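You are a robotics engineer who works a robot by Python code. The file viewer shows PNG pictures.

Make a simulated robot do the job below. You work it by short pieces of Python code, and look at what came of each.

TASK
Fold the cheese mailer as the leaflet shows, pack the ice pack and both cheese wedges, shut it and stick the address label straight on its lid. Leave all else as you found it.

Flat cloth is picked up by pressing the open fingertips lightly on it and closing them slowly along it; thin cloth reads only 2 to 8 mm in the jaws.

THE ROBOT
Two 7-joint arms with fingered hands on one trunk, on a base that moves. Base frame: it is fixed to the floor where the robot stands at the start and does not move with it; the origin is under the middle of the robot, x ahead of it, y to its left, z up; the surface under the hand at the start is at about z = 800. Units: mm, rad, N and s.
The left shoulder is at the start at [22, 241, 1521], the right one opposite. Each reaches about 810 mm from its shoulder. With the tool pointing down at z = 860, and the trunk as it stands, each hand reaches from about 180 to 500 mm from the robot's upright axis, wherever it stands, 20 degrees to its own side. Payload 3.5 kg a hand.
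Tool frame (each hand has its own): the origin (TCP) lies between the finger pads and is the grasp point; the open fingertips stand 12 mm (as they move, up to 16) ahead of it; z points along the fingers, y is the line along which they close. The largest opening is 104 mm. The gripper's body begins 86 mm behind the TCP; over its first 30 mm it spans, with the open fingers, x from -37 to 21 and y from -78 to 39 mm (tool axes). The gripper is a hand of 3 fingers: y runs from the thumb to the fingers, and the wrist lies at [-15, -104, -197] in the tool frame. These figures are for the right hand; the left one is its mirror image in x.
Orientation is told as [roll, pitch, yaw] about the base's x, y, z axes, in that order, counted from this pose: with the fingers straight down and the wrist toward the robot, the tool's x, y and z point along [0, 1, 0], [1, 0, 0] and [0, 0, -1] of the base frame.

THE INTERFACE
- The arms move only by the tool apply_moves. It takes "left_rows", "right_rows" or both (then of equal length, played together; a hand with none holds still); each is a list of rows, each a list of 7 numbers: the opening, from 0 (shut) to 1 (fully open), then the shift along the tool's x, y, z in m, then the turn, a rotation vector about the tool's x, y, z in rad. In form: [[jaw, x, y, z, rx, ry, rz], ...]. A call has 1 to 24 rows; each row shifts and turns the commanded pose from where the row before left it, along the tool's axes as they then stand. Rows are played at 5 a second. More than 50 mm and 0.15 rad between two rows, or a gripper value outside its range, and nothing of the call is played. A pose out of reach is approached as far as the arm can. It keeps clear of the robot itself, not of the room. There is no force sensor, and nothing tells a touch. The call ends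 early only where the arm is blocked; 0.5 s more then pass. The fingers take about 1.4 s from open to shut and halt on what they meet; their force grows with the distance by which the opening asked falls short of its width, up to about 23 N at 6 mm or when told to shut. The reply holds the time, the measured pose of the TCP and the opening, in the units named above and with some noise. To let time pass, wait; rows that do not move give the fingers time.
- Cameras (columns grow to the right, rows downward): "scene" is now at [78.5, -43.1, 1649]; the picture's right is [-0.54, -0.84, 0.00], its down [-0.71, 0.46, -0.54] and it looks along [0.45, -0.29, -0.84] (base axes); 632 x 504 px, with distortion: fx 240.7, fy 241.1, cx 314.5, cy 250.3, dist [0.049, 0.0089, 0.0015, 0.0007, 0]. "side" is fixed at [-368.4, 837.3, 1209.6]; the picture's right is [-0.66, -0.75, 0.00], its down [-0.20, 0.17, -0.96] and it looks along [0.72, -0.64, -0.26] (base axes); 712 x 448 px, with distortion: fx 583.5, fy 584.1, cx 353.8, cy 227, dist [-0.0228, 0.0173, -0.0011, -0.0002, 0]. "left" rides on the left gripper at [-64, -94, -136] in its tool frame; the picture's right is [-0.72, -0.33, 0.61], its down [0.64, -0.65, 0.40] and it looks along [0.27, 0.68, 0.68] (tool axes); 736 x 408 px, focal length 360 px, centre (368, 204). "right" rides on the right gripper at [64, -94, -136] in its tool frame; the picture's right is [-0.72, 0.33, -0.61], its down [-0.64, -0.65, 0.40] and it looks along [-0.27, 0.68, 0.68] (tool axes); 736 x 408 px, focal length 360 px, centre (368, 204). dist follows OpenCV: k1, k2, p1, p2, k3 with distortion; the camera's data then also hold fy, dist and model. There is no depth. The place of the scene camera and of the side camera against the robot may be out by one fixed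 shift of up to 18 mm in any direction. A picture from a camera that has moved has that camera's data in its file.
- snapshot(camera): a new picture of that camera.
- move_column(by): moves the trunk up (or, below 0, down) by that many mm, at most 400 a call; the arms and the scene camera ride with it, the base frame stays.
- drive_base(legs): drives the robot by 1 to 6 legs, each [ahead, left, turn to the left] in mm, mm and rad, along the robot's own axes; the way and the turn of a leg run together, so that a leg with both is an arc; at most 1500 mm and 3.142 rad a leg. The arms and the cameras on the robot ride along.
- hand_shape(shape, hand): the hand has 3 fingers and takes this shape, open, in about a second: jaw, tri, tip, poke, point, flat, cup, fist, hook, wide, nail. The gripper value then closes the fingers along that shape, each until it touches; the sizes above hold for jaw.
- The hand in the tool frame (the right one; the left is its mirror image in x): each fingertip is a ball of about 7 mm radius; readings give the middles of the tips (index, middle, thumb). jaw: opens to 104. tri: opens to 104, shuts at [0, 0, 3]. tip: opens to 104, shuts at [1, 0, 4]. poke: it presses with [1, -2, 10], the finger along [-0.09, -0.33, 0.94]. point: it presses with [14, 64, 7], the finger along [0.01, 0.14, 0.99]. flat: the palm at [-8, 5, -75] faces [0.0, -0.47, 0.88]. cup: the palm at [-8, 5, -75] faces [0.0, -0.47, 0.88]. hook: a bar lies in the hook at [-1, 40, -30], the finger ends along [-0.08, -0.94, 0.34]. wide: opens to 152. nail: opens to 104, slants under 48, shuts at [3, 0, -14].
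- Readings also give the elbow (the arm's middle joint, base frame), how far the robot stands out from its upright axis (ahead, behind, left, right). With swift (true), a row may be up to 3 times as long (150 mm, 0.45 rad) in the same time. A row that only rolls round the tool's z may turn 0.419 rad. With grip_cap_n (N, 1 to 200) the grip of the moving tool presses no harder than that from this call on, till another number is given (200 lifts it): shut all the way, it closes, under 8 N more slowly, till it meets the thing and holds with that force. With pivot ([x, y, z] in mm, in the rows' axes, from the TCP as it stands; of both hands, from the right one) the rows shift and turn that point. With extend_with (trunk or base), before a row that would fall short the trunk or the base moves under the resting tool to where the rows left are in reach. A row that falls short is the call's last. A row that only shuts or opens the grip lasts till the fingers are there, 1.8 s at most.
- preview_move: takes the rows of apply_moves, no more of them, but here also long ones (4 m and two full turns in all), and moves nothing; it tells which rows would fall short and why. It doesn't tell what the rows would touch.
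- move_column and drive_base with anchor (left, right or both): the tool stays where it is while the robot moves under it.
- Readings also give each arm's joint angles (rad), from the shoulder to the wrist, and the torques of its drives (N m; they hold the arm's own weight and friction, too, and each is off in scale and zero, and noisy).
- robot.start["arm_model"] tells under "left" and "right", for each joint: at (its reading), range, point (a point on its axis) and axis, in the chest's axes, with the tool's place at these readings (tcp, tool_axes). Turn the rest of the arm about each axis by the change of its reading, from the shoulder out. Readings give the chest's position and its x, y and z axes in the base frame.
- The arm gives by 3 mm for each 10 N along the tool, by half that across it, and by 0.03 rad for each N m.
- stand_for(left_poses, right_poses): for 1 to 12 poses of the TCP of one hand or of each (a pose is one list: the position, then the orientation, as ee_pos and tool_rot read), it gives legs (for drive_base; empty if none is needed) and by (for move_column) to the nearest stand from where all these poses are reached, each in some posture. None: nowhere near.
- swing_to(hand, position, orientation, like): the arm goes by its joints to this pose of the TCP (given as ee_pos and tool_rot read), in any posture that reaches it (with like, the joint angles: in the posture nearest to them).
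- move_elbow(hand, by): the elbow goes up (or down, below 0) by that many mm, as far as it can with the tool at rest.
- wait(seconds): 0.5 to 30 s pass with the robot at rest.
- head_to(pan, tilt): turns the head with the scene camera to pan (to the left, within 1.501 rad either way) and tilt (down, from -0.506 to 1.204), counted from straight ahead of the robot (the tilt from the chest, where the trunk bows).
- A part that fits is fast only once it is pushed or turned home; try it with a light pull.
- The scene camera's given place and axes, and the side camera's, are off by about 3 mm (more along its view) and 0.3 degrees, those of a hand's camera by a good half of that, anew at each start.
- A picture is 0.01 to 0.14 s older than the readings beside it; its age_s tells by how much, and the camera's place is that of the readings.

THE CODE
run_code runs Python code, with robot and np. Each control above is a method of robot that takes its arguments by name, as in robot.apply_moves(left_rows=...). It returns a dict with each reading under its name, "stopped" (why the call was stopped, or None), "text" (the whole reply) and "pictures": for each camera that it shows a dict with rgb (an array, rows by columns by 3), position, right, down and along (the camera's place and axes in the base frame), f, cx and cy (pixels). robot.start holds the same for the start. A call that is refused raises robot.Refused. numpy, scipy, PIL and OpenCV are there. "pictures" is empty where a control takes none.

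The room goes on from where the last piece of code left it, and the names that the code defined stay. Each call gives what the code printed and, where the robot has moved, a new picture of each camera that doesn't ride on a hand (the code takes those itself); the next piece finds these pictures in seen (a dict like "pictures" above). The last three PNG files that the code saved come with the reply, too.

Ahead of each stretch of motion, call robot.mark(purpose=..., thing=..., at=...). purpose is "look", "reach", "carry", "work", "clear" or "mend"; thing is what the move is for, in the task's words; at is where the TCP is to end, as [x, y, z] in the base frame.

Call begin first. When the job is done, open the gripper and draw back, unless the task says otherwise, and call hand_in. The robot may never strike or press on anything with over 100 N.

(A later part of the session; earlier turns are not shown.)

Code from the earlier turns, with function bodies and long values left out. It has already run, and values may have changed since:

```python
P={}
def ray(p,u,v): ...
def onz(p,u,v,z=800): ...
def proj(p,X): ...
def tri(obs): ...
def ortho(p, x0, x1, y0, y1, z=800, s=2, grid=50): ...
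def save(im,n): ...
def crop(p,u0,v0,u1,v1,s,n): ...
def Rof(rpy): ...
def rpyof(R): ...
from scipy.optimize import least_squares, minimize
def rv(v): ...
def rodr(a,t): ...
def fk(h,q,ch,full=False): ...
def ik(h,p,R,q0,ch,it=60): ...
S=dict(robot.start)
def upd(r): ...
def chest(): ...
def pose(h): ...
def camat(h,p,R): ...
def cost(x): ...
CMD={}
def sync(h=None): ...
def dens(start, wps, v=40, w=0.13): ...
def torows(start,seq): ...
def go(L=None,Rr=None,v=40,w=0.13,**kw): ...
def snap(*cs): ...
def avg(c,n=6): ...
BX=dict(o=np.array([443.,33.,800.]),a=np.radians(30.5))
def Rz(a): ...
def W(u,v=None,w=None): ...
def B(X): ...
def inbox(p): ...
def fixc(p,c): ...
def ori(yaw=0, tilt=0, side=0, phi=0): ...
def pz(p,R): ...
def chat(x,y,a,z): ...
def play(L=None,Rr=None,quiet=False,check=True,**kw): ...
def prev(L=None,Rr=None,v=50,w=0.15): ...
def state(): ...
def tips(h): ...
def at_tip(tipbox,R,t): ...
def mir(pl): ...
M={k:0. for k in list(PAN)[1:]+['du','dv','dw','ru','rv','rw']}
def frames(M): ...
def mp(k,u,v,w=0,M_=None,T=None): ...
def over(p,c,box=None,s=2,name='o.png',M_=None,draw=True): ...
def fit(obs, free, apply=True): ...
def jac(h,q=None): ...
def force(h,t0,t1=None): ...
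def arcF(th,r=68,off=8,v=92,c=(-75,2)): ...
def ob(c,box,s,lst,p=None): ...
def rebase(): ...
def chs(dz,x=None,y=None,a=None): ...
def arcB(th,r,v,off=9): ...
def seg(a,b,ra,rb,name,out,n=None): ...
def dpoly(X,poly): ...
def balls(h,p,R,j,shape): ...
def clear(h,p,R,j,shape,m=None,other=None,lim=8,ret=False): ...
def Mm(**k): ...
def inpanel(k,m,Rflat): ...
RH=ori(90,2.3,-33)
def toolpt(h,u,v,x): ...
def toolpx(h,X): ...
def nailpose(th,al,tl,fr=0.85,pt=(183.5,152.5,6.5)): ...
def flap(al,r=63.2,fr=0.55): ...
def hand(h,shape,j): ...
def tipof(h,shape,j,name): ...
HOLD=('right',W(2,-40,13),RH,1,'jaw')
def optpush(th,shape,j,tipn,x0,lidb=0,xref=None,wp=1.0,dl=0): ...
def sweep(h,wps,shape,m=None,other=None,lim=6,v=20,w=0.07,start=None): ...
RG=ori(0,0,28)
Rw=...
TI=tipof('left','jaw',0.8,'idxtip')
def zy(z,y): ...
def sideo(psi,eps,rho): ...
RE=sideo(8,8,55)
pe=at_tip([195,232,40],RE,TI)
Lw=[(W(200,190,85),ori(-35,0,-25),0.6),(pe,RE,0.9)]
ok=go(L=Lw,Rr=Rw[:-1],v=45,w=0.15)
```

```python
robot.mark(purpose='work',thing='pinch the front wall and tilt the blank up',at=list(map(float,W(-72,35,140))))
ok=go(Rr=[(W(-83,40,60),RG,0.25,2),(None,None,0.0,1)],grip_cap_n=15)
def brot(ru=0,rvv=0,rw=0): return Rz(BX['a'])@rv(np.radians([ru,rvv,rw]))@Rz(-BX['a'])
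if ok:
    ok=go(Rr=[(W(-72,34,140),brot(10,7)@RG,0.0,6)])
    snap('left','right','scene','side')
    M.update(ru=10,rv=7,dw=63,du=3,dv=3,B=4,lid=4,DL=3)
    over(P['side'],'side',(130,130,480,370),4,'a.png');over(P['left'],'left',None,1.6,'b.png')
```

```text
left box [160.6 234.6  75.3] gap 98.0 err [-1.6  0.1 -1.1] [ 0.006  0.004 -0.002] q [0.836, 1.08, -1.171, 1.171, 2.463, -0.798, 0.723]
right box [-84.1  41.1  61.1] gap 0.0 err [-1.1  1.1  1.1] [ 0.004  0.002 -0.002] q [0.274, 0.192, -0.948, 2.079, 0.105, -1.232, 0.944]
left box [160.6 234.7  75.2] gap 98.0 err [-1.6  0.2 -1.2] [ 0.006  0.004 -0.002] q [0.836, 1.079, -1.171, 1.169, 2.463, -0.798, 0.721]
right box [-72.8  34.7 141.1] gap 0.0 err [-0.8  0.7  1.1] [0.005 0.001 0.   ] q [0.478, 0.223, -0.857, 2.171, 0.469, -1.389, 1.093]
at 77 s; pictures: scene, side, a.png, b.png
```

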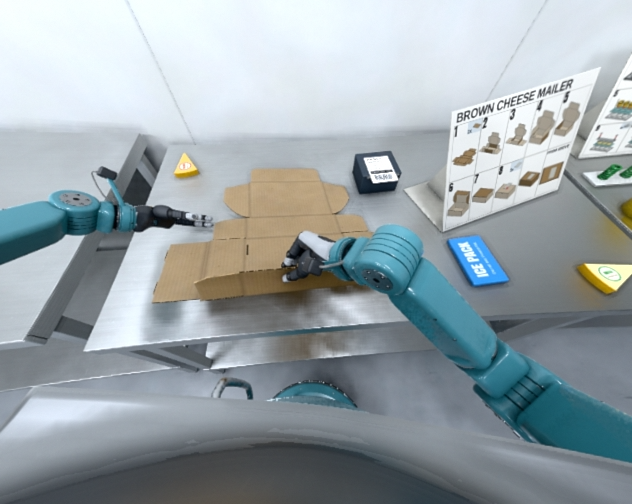

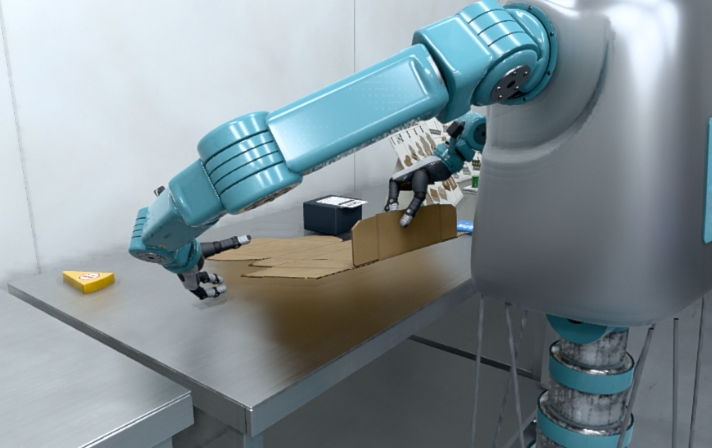

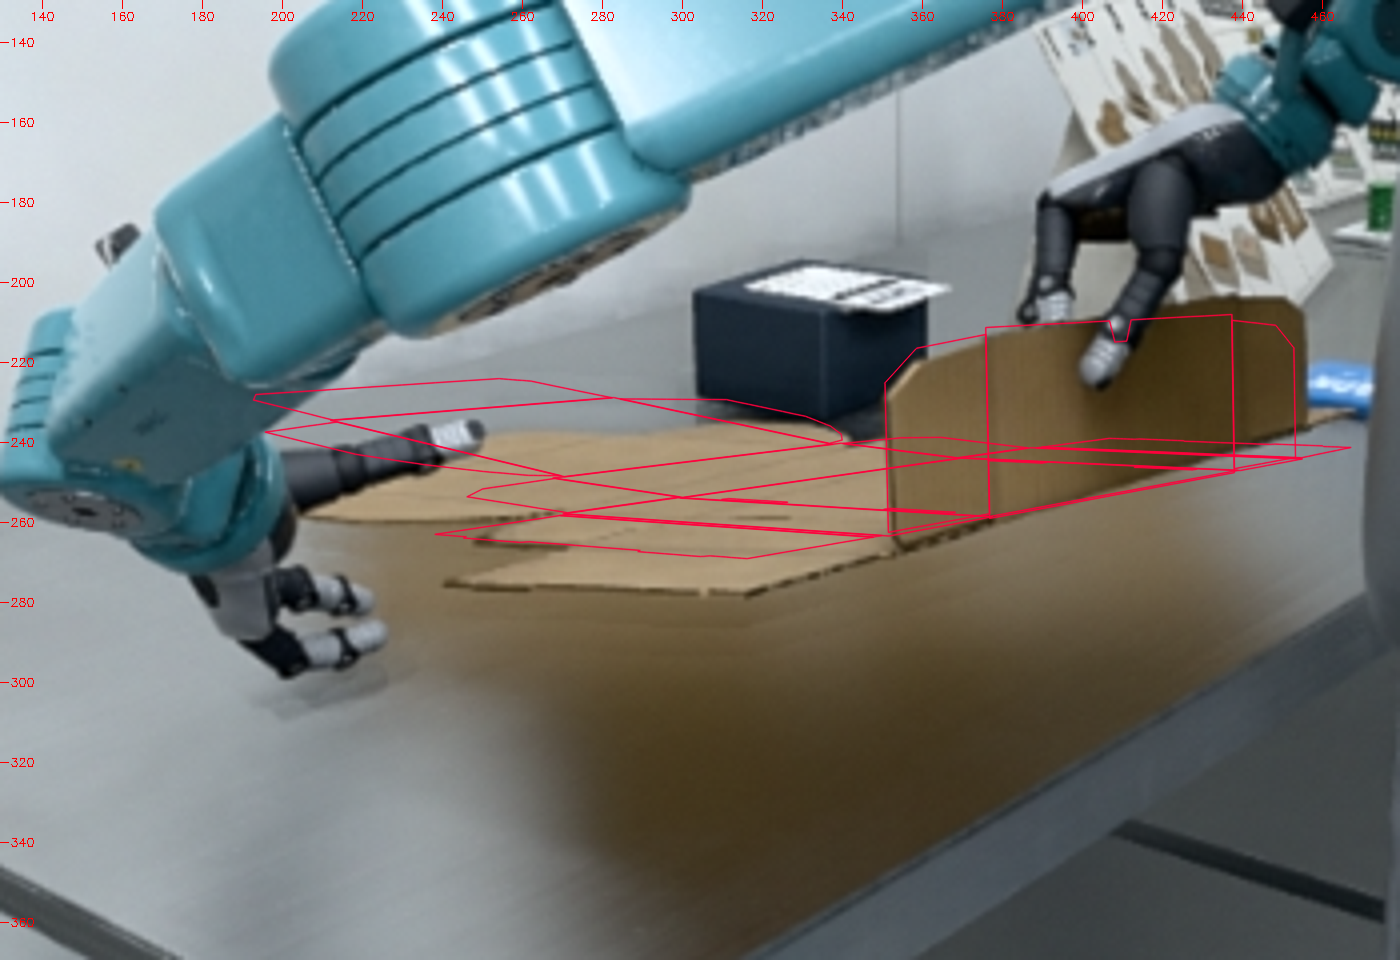

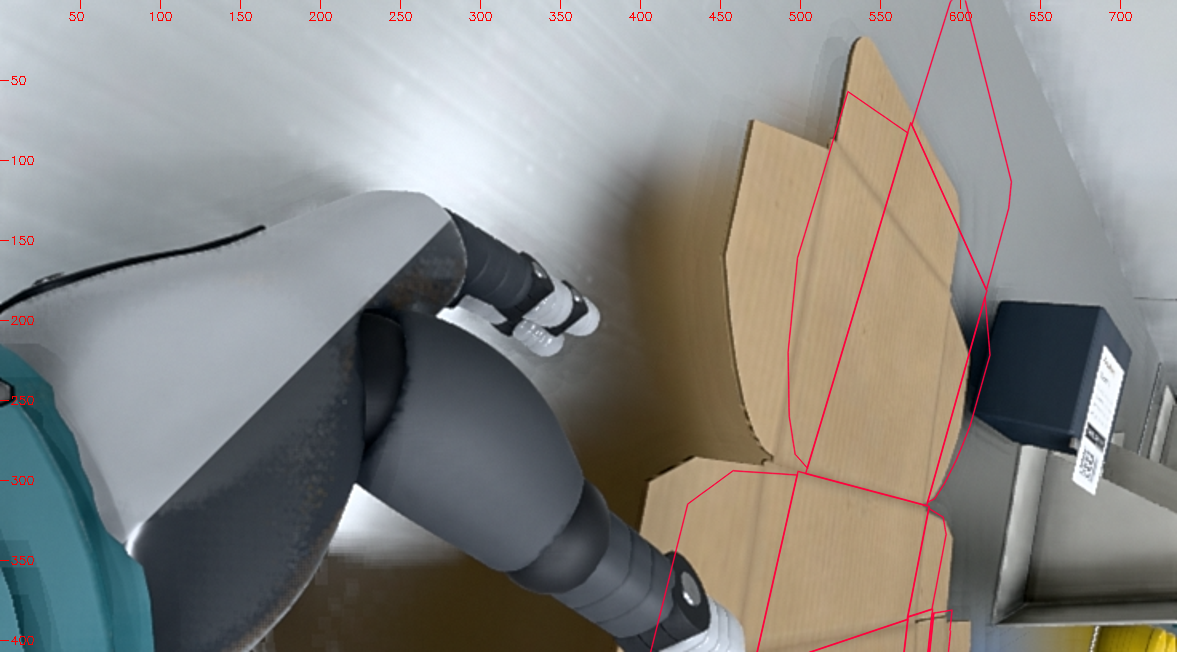

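```python
obs=ob('left',(0,0),1.6,[('DL',297,189,750,120),('lid',328,116,832,142),('DL',235,188,724,258),('lid',164.5,116,772,459),('BL',159,180,696,458),('BL',146,204,647,481),('T',401,106,860,38),('lid',328,-116,950,293)])+\
ob('side',(130,130),4,[('L2',79,293.5,443,583),('L2',-79,293.5,748,595),('FL',-146,204,888,402),('FR',-146,-204,1304,312),('BL',146,204,476,542)])
fit(obs,['du','dv','dw','ru','rv','rw','B','lid','DL','F'])
print(mp('B',164,116),mp('BL',146,204),mp('DL',205,172),mp('T',406,-100),mp('base',-84,40))
over(P['left'],'left',None,1.6,'b.png');over(P['scene'],'scene',(140,150,440,340),4.5,'a.png')
ML=dict(M)
def optf(m,x0,xref,j=0.8,rt=74,other=HOLD,wr_=1.5):
    T=frames(m);tt=tipof('left','jaw',j,'idxtip')
    def mk(x):
        R=sideo(*x[2:5]);k='B' if x[0]<80.5 else 'lid'
        return at_tip(mp(k,84+x[0],x[1],-8.2-abs(x[5]),T=T),R,tt),R
    def res(x):
        p,R=mk(x);nm,D=clear('left',p,R,j,'jaw',m,other,ret=True);r=[]
        _,X,rr=balls('left',p,R,j,'jaw')
        body=~np.char.endswith(nm,'tip');fing=np.char.startswith(nm,'idx')|np.char.startswith(nm,'mid')
        for k,d in D.items():
            if k in('B','lid','DL','BL'):
                side=((X-T[k][1])@T[k][0])[:,2];d=np.where(fing&(side>0)&(d<0),d-2*side,d)
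            if k in('B','lid','DL'): r.append(np.where(body,np.maximum(0,3-d),np.maximum(0,-d))*(0.7 if k=='DL' else 1))
            elif k=='other': r.append(np.maximum(0,15-d))
            elif k in('table','BL','FL','F','T','L','L2'): r.append(np.maximum(0,(8 if k!='BL' else 6)-d))
        r.append([(x[0]-rt)*0.12,max(0,x[1]-112)*0.3,max(0,104-x[1])*0.3,0.05*x[5]]);r.append(wr_*np.radians(x[2:5]-np.array(xref))*3)
        return np.concatenate(r)
    o=least_squares(res,x0,max_nfev=40);p,R=mk(o.x);return o.x,o.cost,p,R
x,c,p,R=optf(ML,[92,110,14,5,52,1],[12,6,52],other=None,rt=85);print(np.round(x),c,clear('left',p,R,0.8,'jaw',ML),B(p+R@TI));XE=(p,R)
for th,ref in[(25,(16,8,42)),(35,(17,10,34)),(48,(18,13,22)),(62,(18,15,10)),(80,(17,16,0)),(100,(15,16,0)),(120,(14,15,0)),(138,(14,15,0))]:
    m=Mm(ru=0,rv=0,rw=0,du=0,dv=0,dw=0,F=91,B=th,lid=min(0,122-th),DL=3)
    x,c,p,R=optf(m,[x[0],x[1],*ref,1],ref);print(th,np.round(x),round(c,1),clear('left',p,R,0.8,'jaw',m,HOLD,lim=5),np.round(B(p+R@TI)))
```

```text
{'du': 3.5, 'dv': -3.6, 'dw': 62.7, 'ru': 6.3, 'rv': 9.9, 'rw': -0.3, 'B': 1.3, 'lid': 2.2, 'DL': 1.0, 'F': 84.8} [[0.6, -0.1], [-0.8, 0.4], [-0.6, 1.5], [1.1, 2.0], [-1.7, -2.8], [0.9, -0.3], [-0.2, -4.0], [0.4, 0.5], [0.0, 0.2], [-0.1, -0.5], [0.1, 0.1], [-0.1, 0.7], [0.1, 0.1]]
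[167.05811949 112.13476723  49.93155577] [150.58660807 199.57230221  62.23467683] [208.74773126 167.5685475   52.3822493 ] [ 404.27189893 -103.20759389   -0.83373888] [-78.68284591  35.81660309  82.49088578]
[ 87. 112.  20.   0.  51.  -6.] 0.3682295799101742 {'idxtip-lid': 6, 'palm-BL': 6, 'idxtip-DL': 6, 'idxtip-B': 7, 'idx-DL': 7} [172.29138388 109.92988254  35.03289987]
25 [ 88. 114.  17.   6.  42.   0.] 3.3 {'idxtip-lid': 0, 'idxtip-DL': 1, 'idx-DL': 2, 'idxtip-B': 3, 'idx-lid': 5} [167. 114.  31.]
35 [ 76. 112.  23.  12.  34.   2.] 0.2 {'idxtip-B': 2, 'idxtip-lid': 3, 'idx-DL': 4} [152. 112.  36.]
48 [ 75. 112.  22.  16.  23.  -1.] 0.1 {'idxtip-B': 1, 'idxtip-lid': 2, 'idxtip-DL': 4, 'idx-B': 5, 'idx-DL': 5} [141. 112.  51.]
62 [ 75. 112.  21.  16.  10.   2.] 0.0 {'idxtip-B': 3, 'idxtip-lid': 4} [128. 112.  62.]
80 [ 75. 112.  19.  18.   0.   2.] 0.0 {'idxtip-B': 2, 'idxtip-lid': 4} [107. 112.  73.]
100 [ 74. 112.  17.  18.  -0.  -5.] 0.0 {'midtip-B': 4, 'idxtip-B': 5} [ 84. 112.  77.]
120 [ 74. 108.  15.  18.   0.   7.] 0.1 {'midtip-B': 0} [ 60. 108.  73.]
138 [ 74. 109.  14.  15.  -1.  11.] 0.2 {'midtip-B': 0} [ 42. 109.  65.]
at 77 s; pictures: b.png, a.png
```

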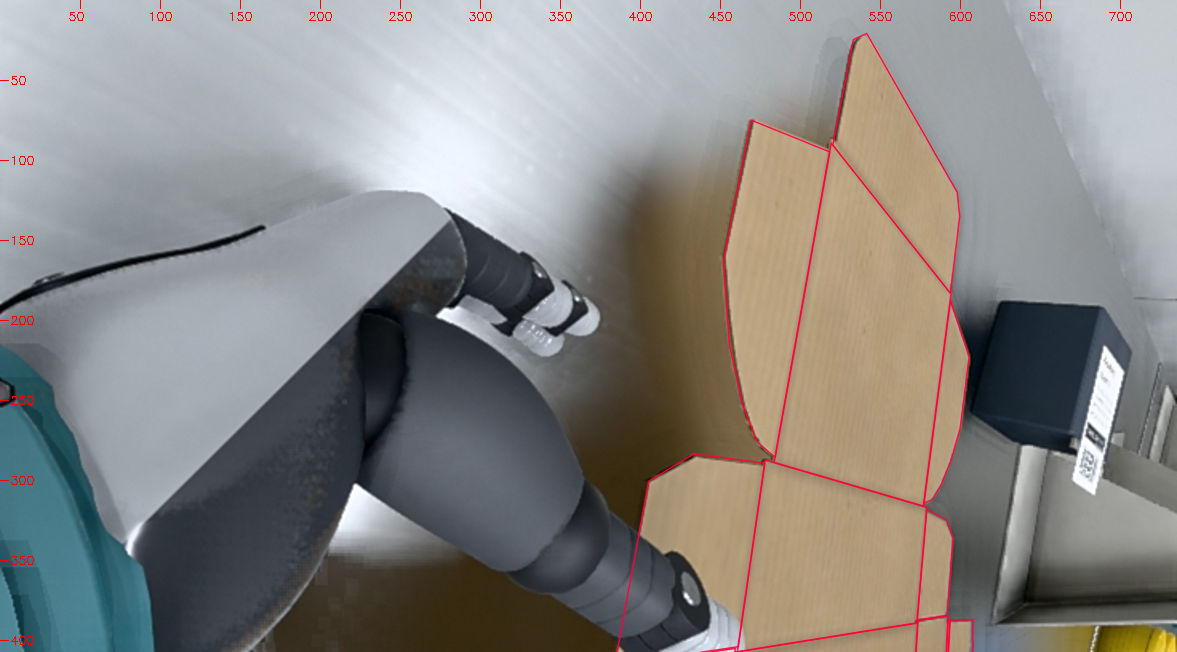

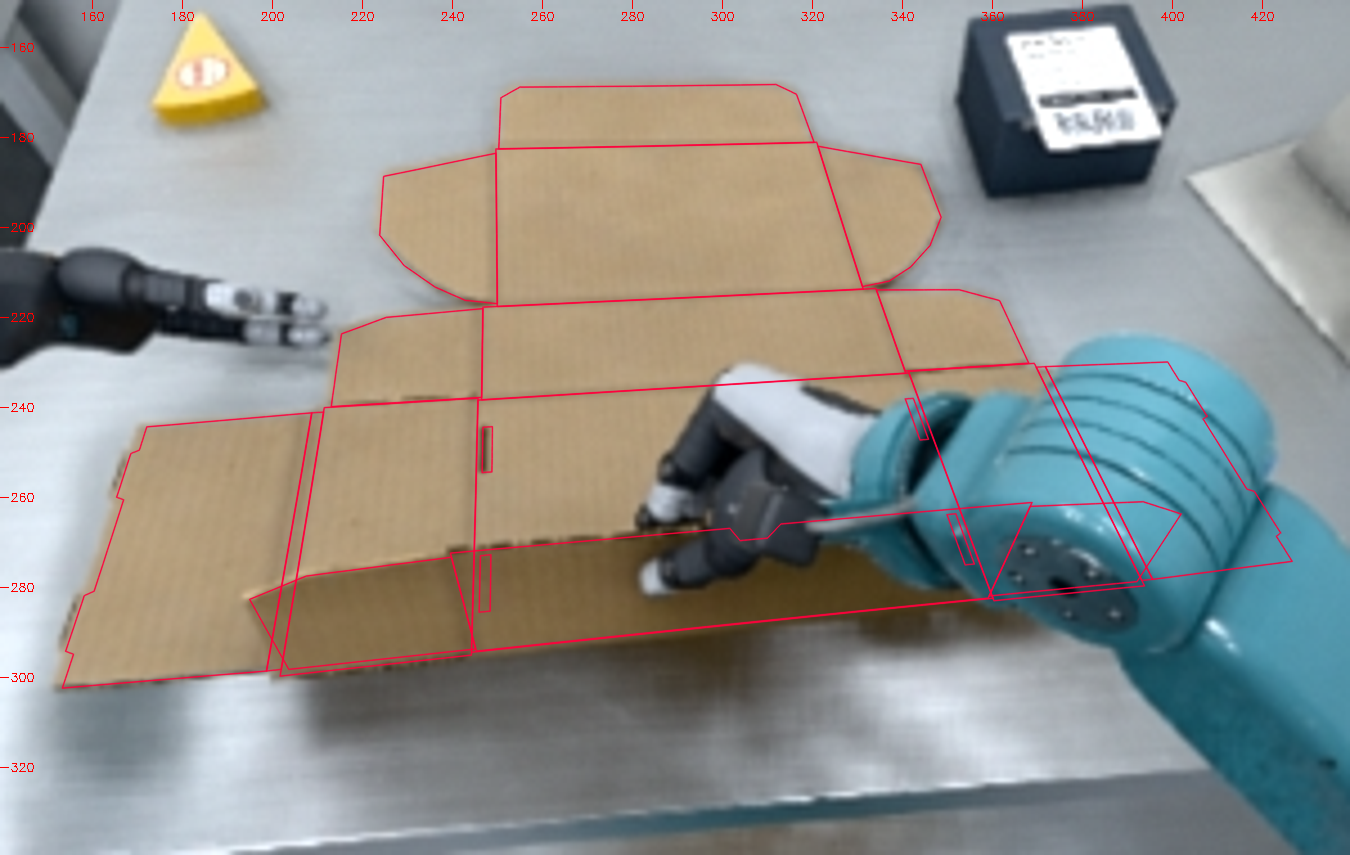

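```python
RE=sideo(19,2,50)
Lw=[(at_tip([208,212,33],RE,TI),RE,0.8,2),(at_tip([171,108,34],RE,TI),RE,0.8,4)]
print(sweep('left',Lw,'jaw',ML))
robot.mark(purpose='reach',thing='underside of the back wall',at=list(map(float,Lw[-1][0])))
ok=go(L=Lw)
if ok:
    robot.mark(purpose='work',thing='set the front of the blank down',at=list(map(float,W(-90,40,61))))
    ok=go(Rr=[(W(-80,38,95),brot(4,0)@RG,0.0,3),(W(-90,40,61),brot(0,-8)@RG,0.0,3)])
    snap('left','right','scene','side')
    M.update(ru=0,rv=-9,rw=0,dw=13,du=3,dv=0,B=-3,lid=-2,DL=2,F=91)
    over(P['side'],'side',(130,130,480,370),4,'a.png');over(P['left'],'left',None,1.6,'b.png');over(P['scene'],'scene',(140,130,440,340),4.5,'c.png')
```

```text
{'palm-BL': (2, 9)}
left box [136.7 121.   66.8] gap 86.3 err [-1.  -0.4 -0.7] [0.003 0.    0.   ] q [0.812, 0.843, -1.103, 1.121, 2.412, -0.831, 0.611]
right box [-72.9  34.8 140.8] gap 0.0 err [-0.9  0.8  0.8] [0.005 0.001 0.   ] q [0.476, 0.223, -0.857, 2.171, 0.469, -1.388, 1.091]
left box [136.8 120.9  67. ] gap 81.6 err [-0.9 -0.5 -0.5] [0.002 0.002 0.002] q [0.813, 0.845, -1.105, 1.124, 2.412, -0.831, 0.614]
right box [-89.2  41.4  63.2] gap 0.0 err [0.8 1.4 2.2] [ 0.003 -0.001  0.002] q [0.286, 0.293, -1.07, 2.122, -0.051, -1.091, 1.07]
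at 81 s; pictures: scene, side, a.png, b.png, c.png
```

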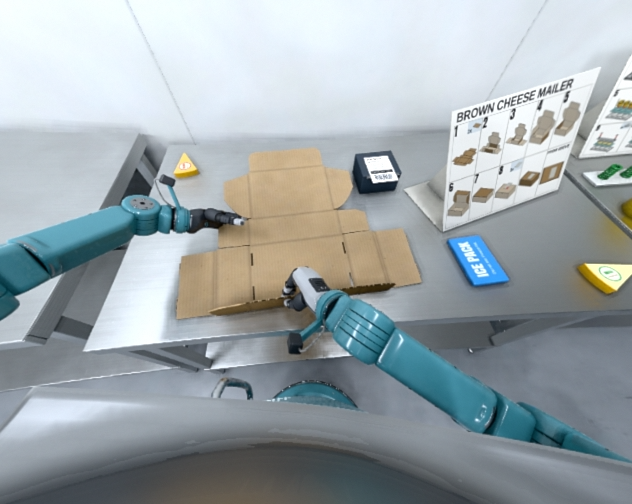

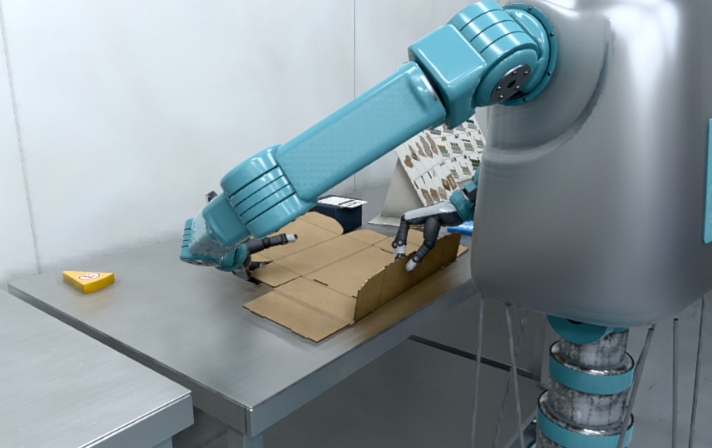

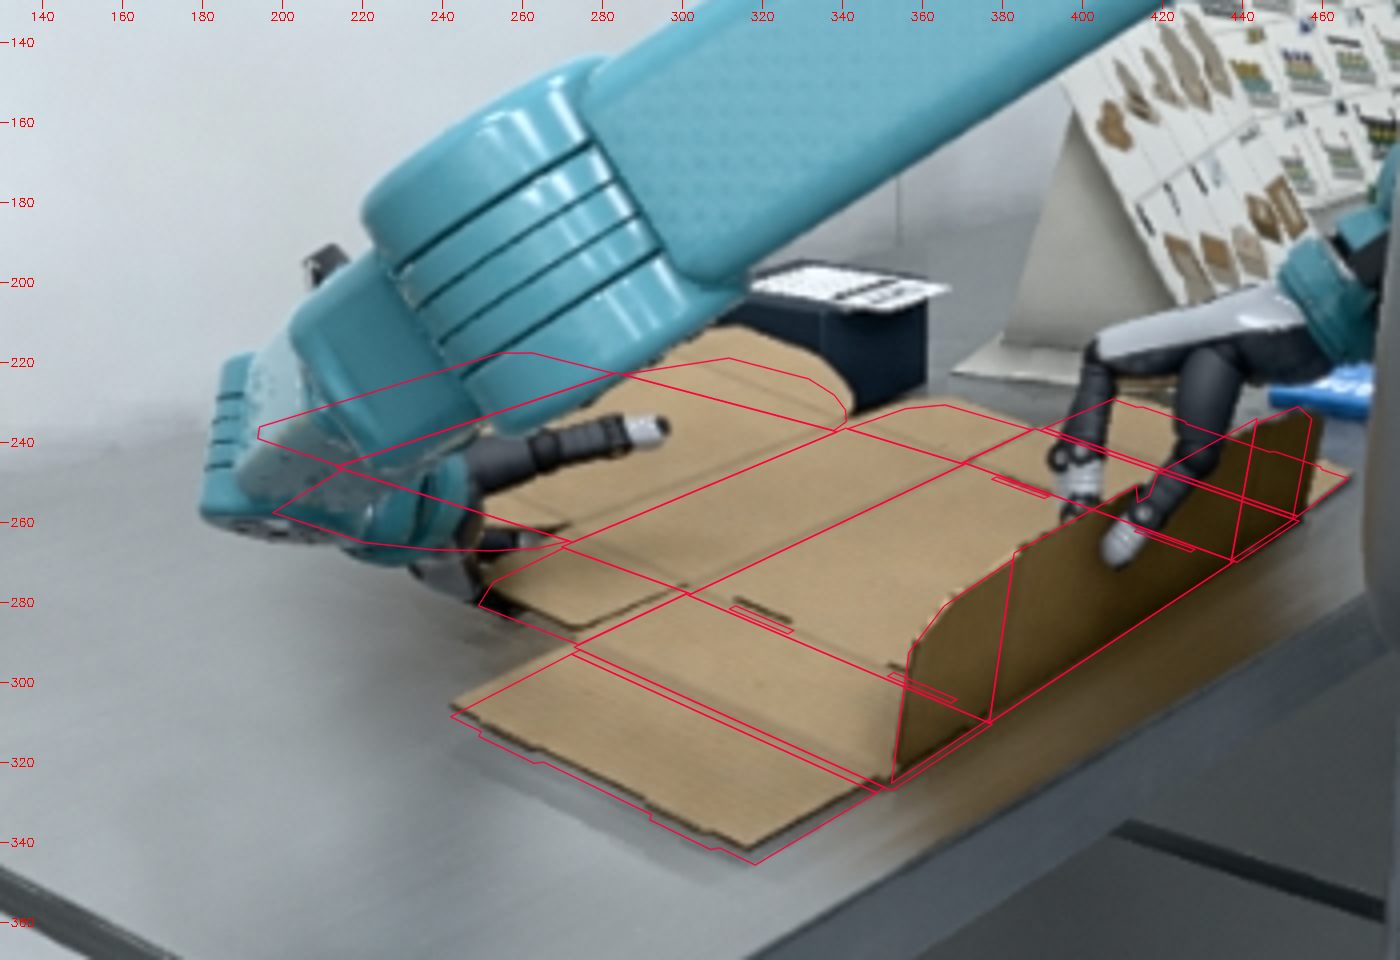

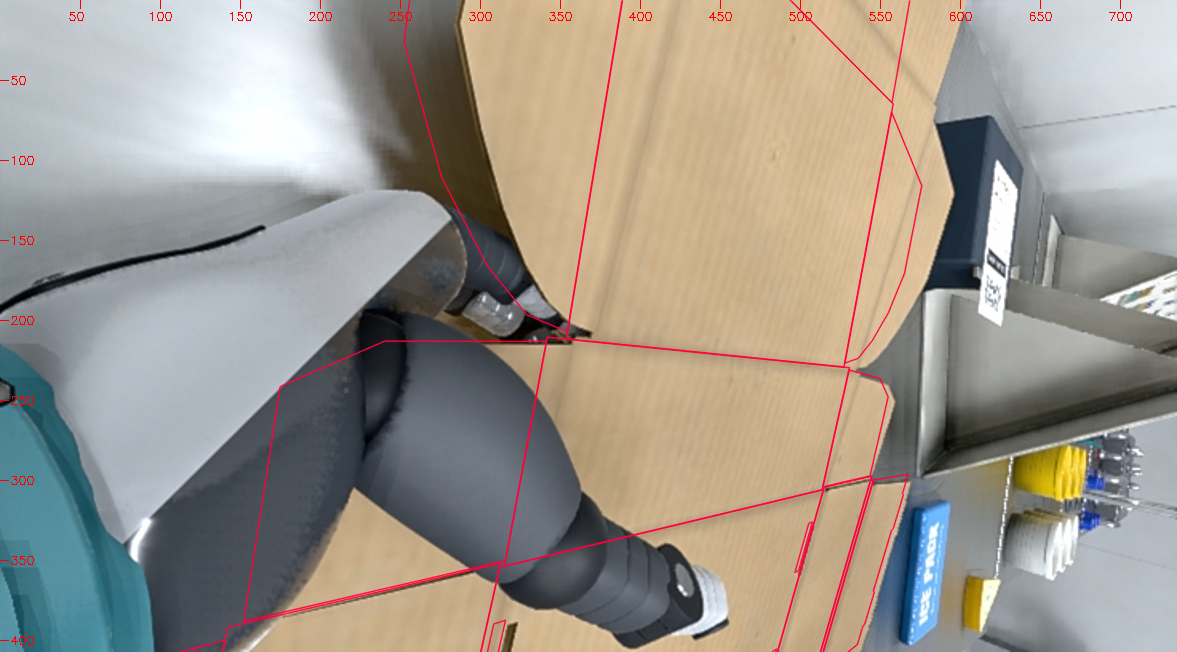

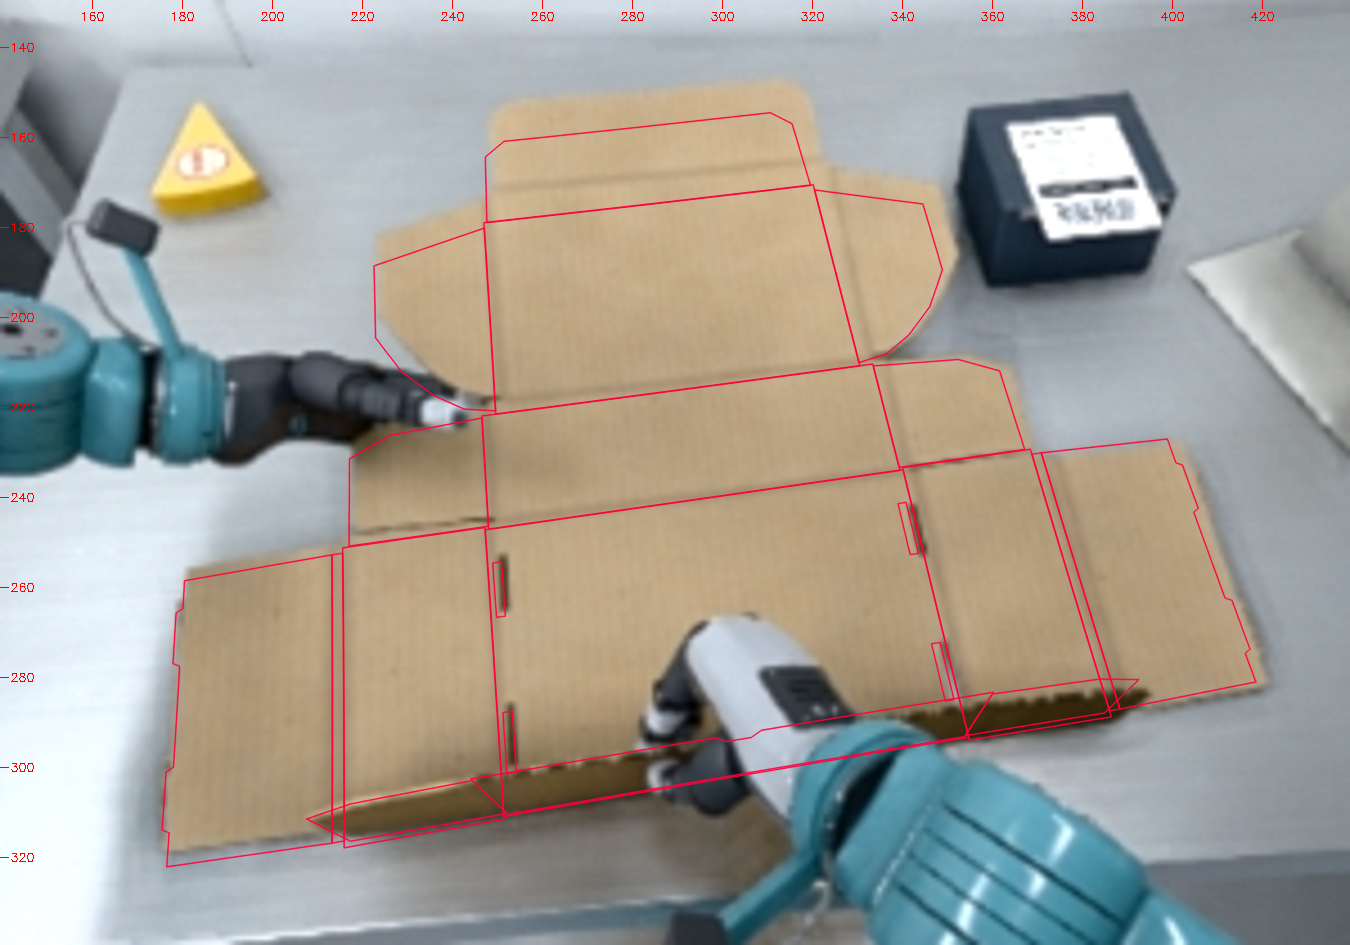

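```python
M.update(dv=-3.5,rw=-0.7,du=2,dw=14,rv=-9.5,B=0,lid=0)
Rw=[(None,None,0.4,1),(W(-92,40,103),RG,0.45,2),(W(-72,28,114),ori(15,0,20),0.45),(W(-10,-22,108),ori(70,0,-15),0.65),(W(8,-43,48),RH,1.0,3)]
print(sweep('right',Rw[1:],'jaw',start=[CMD['right'][0],CMD['right'][1],0.4]))
robot.mark(purpose='reach',thing='mailer base, to hold it down',at=list(map(float,W(8,-43,4))))
ok=go(Rr=Rw,v=45,w=0.15,grip_cap_n=200)
tR=list(S['right_joint torques'])
if ok:
    robot.mark(purpose='work',thing='press the base down, fold the back wall',at=list(map(float,W(8,-43,3))))
    R1=sideo(21,8,40)
    ok=go(Rr=[(W(8,-43,28),RH,1.0,1),(W(8,-43,3),RH,1.0,5)],L=[(None,None,None,1),(at_tip([164,107,34],R1,TI),R1,0.8,5)])
    print(force('right',tR),tips('right'),tips('left'))
    snap('left','right','scene','side')
    M.update(ru=0,rv=0,dw=0,B=27,lid=0)
    over(P['side'],'side',(130,130,480,370),4,'a.png');over(P['left'],'left',None,1.6,'b.png');over(P['scene'],'scene',(140,110,440,340),4.5,'c.png')
```

```text
{}
left box [136.8 121.1  67. ] gap 82.6 err [-0.9 -0.3 -0.5] [0.002 0.002 0.002] q [0.813, 0.845, -1.105, 1.124, 2.41, -0.831, 0.614]
right box [  8.8 -42.7  49. ] gap 97.2 err [0.8 0.3 1. ] [ 0.007 -0.004  0.002] q [0.908, 0.494, -1.323, 1.78, 0.934, -0.682, -0.852]
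left box [124.  122.3  59.8] gap 82.2 err [-1.3  1.3 -1. ] [0.007 0.007 0.002] q [0.747, 0.883, -1.063, 1.232, 2.358, -0.724, 0.464]
right box [  8.6 -41.6  12.8] gap 96.1 err [0.6 1.4 9.8] [ 0.01  -0.009 -0.001] q [0.862, 0.468, -1.356, 1.676, 0.934, -0.586, -0.922]
(array([-3.4, -3. , 15.7]), array([-0.47, -0.02,  0.52,  0.05, -0.22, -0.11,  0.02])) [[   6.1487063    17.43857486   10.11177028]
 [  19.41297749   17.80472626   17.99942157]
 [  10.55991377 -102.3806233    10.08014055]] [[164.48783076 108.33466632  30.32065083]
 [153.02449272 113.32317771  19.64794569]
 [ 86.88950696 128.21627854  90.1101285 ]]
at 88 s; pictures: scene, side, a.png, b.png, c.png
```

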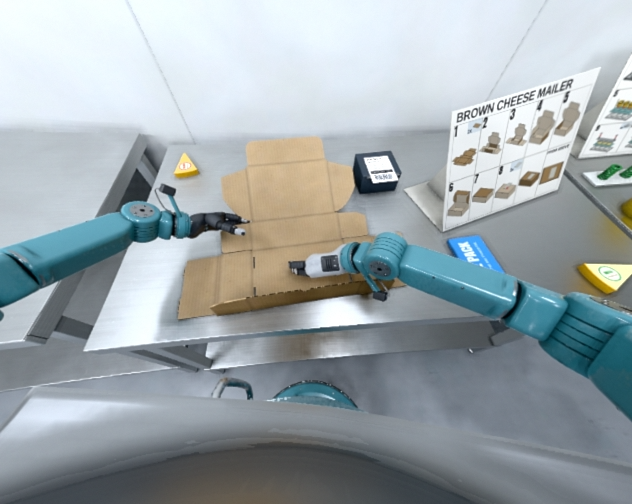

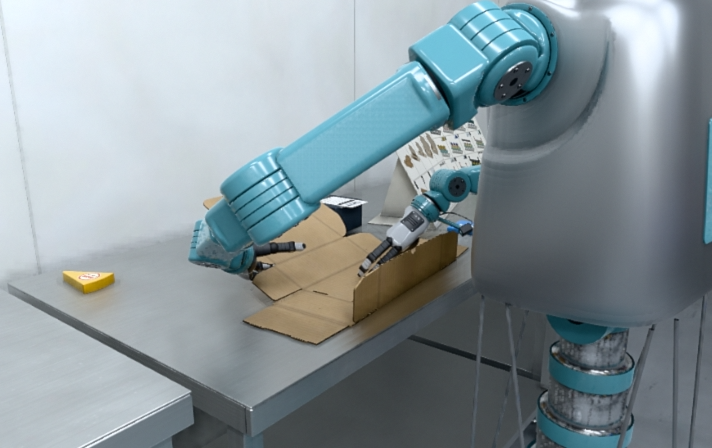

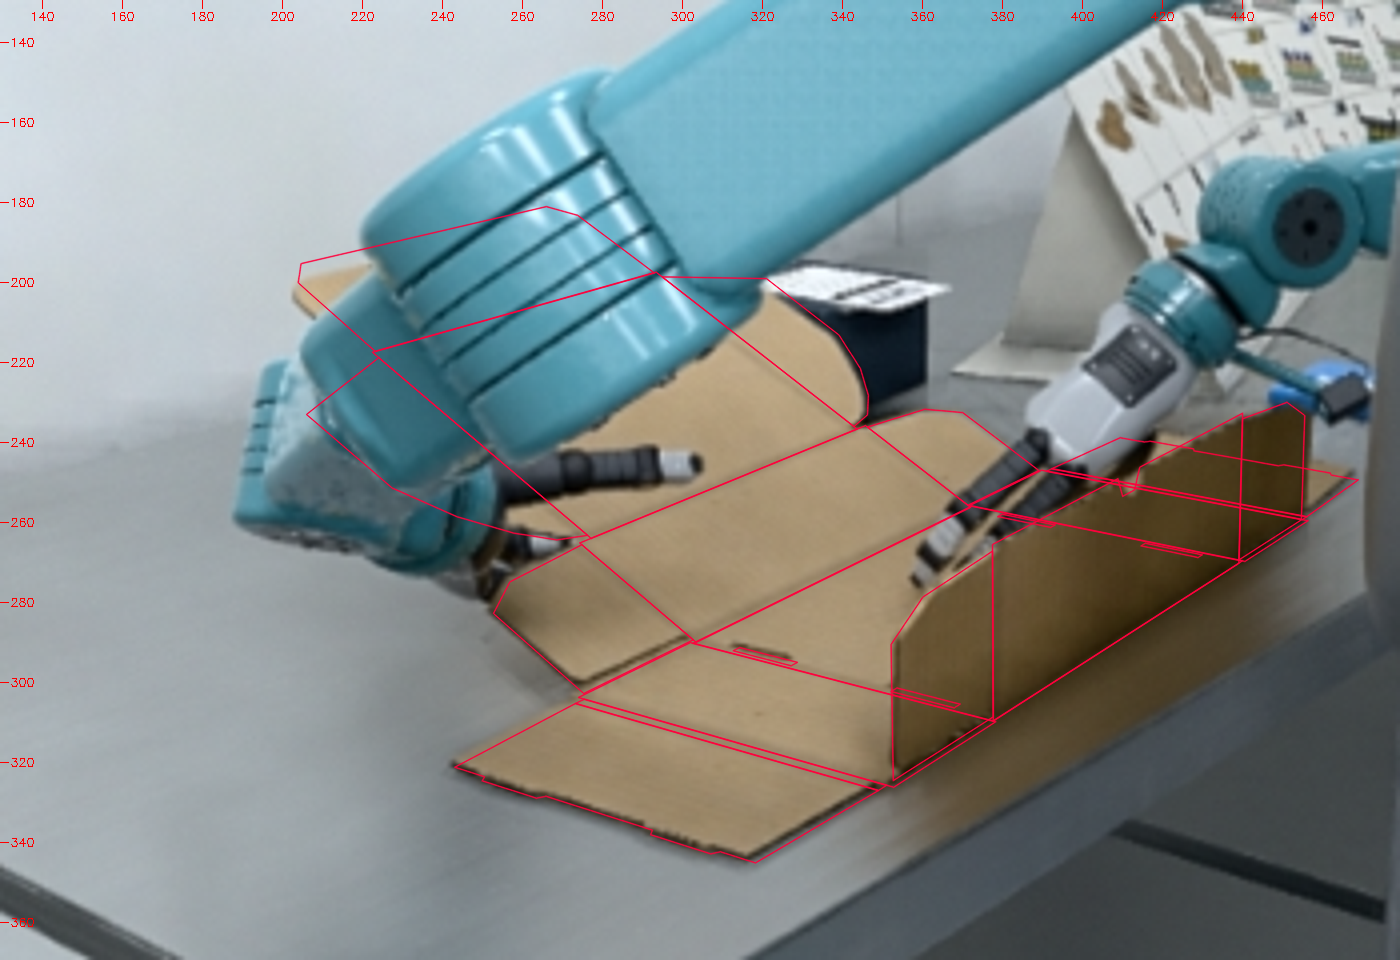

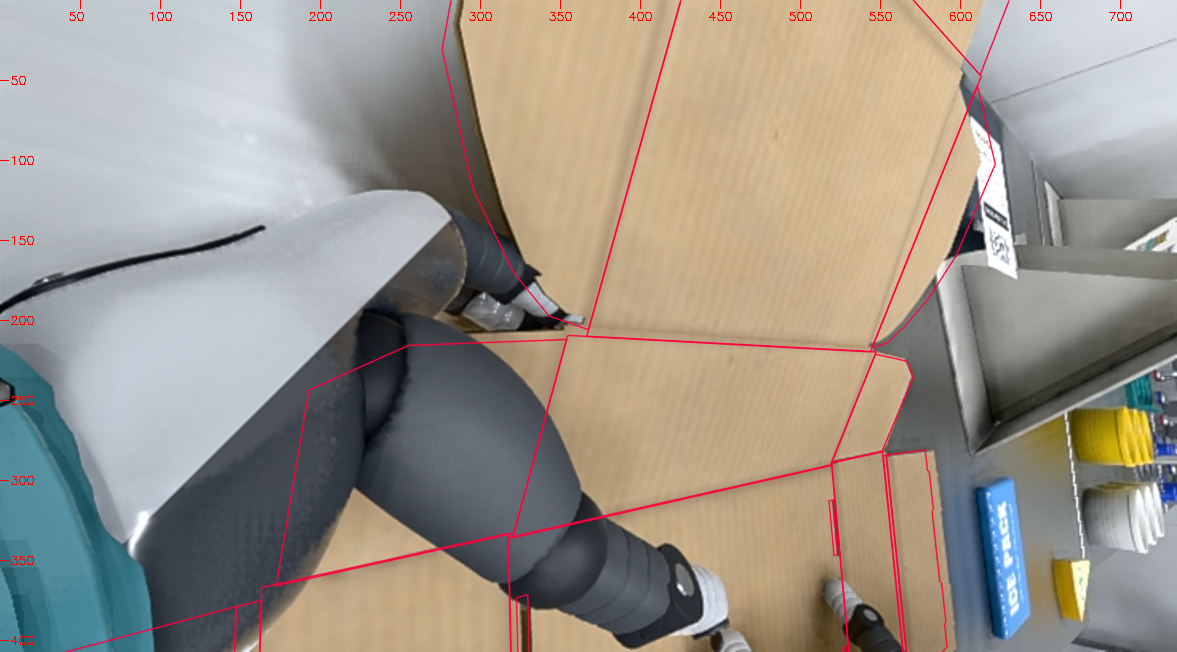

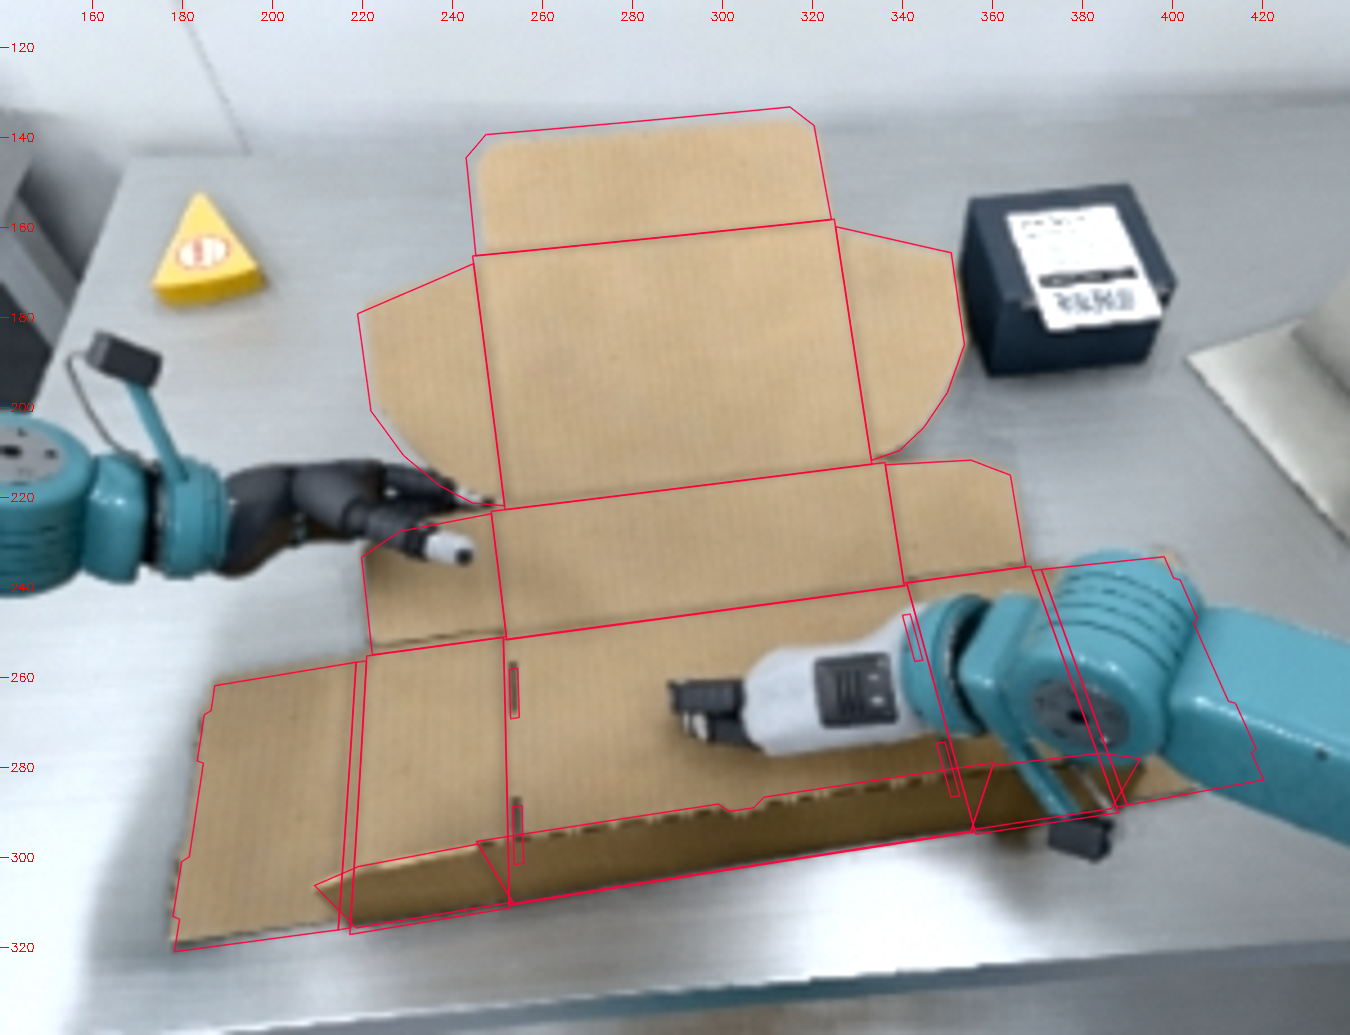

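```python
M.update(du=3,dv=-3.5,rw=-0.8,B=25);rebase()
path=[(36,80,0,(23,12,32)),(48,76,0,(22,15,22)),(61,75,0,(21,16,10)),(74,74,0,(20,17,2)),(87,74,1,(18,18,0)),(100,74,2,(17,18,0))]
def bp(th,r,ex,o,v=108):
    R=sideo(*o);return at_tip(mp('B',84+r,v,-8-ex,Mm(B=th)),R,TI),R,0.8,1
Lw=[bp(*a) for a in path]
robot.mark(purpose='work',thing='fold up the back wall',at=list(map(float,Lw[-1][0])))
ok=go(L=Lw,Rr=[(CMD['right'][0]+[0,0,-2],None,1.0,1)],w=0.15)
print(force('right',tR),tips('right'),tips('left'))
snap('left','right','scene','side')
M.update(B=98)
over(P['side'],'side',(170,70,520,370),3.5,'a.png');over(P['left'],'left',None,1.6,'b.png');over(P['scene'],'scene',(140,110,440,340),4.5,'c.png')
```

```text
[429.67710071  62.44245757 800.        ] 14.810910834401367
left box [ 35.7 125.7  71.3] gap 81.7 err [-0.2 -1.   0.5] [0.002 0.001 0.005] q [0.134, 0.881, -0.513, 1.62, 2.44, -0.536, -0.417]
right box [  8.7 -36.8  14.1] gap 92.8 err [ 3.2  2.6 13.1] [ 0.01  -0.016  0.004] q [0.866, 0.464, -1.358, 1.672, 0.937, -0.583, -0.93]
(array([-0.4, -1.6, 19.8]), array([-0.42,  0.05,  0.4 ,  0.05, -0.18,  0.16,  0.15])) [[  4.69517363  18.16615971  10.20327894]
 [ 18.4111824   22.86208954  19.2575236 ]
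 [ 10.78078007 -98.03696089  12.20581692]] [[ 79.03888613 107.48363897  75.61547923]
 [ 82.56280944 111.28025609  59.77383592]
 [-11.30904581 136.60452131  70.13319812]]
at 91 s; pictures: scene, side, a.png, b.png, c.png
```

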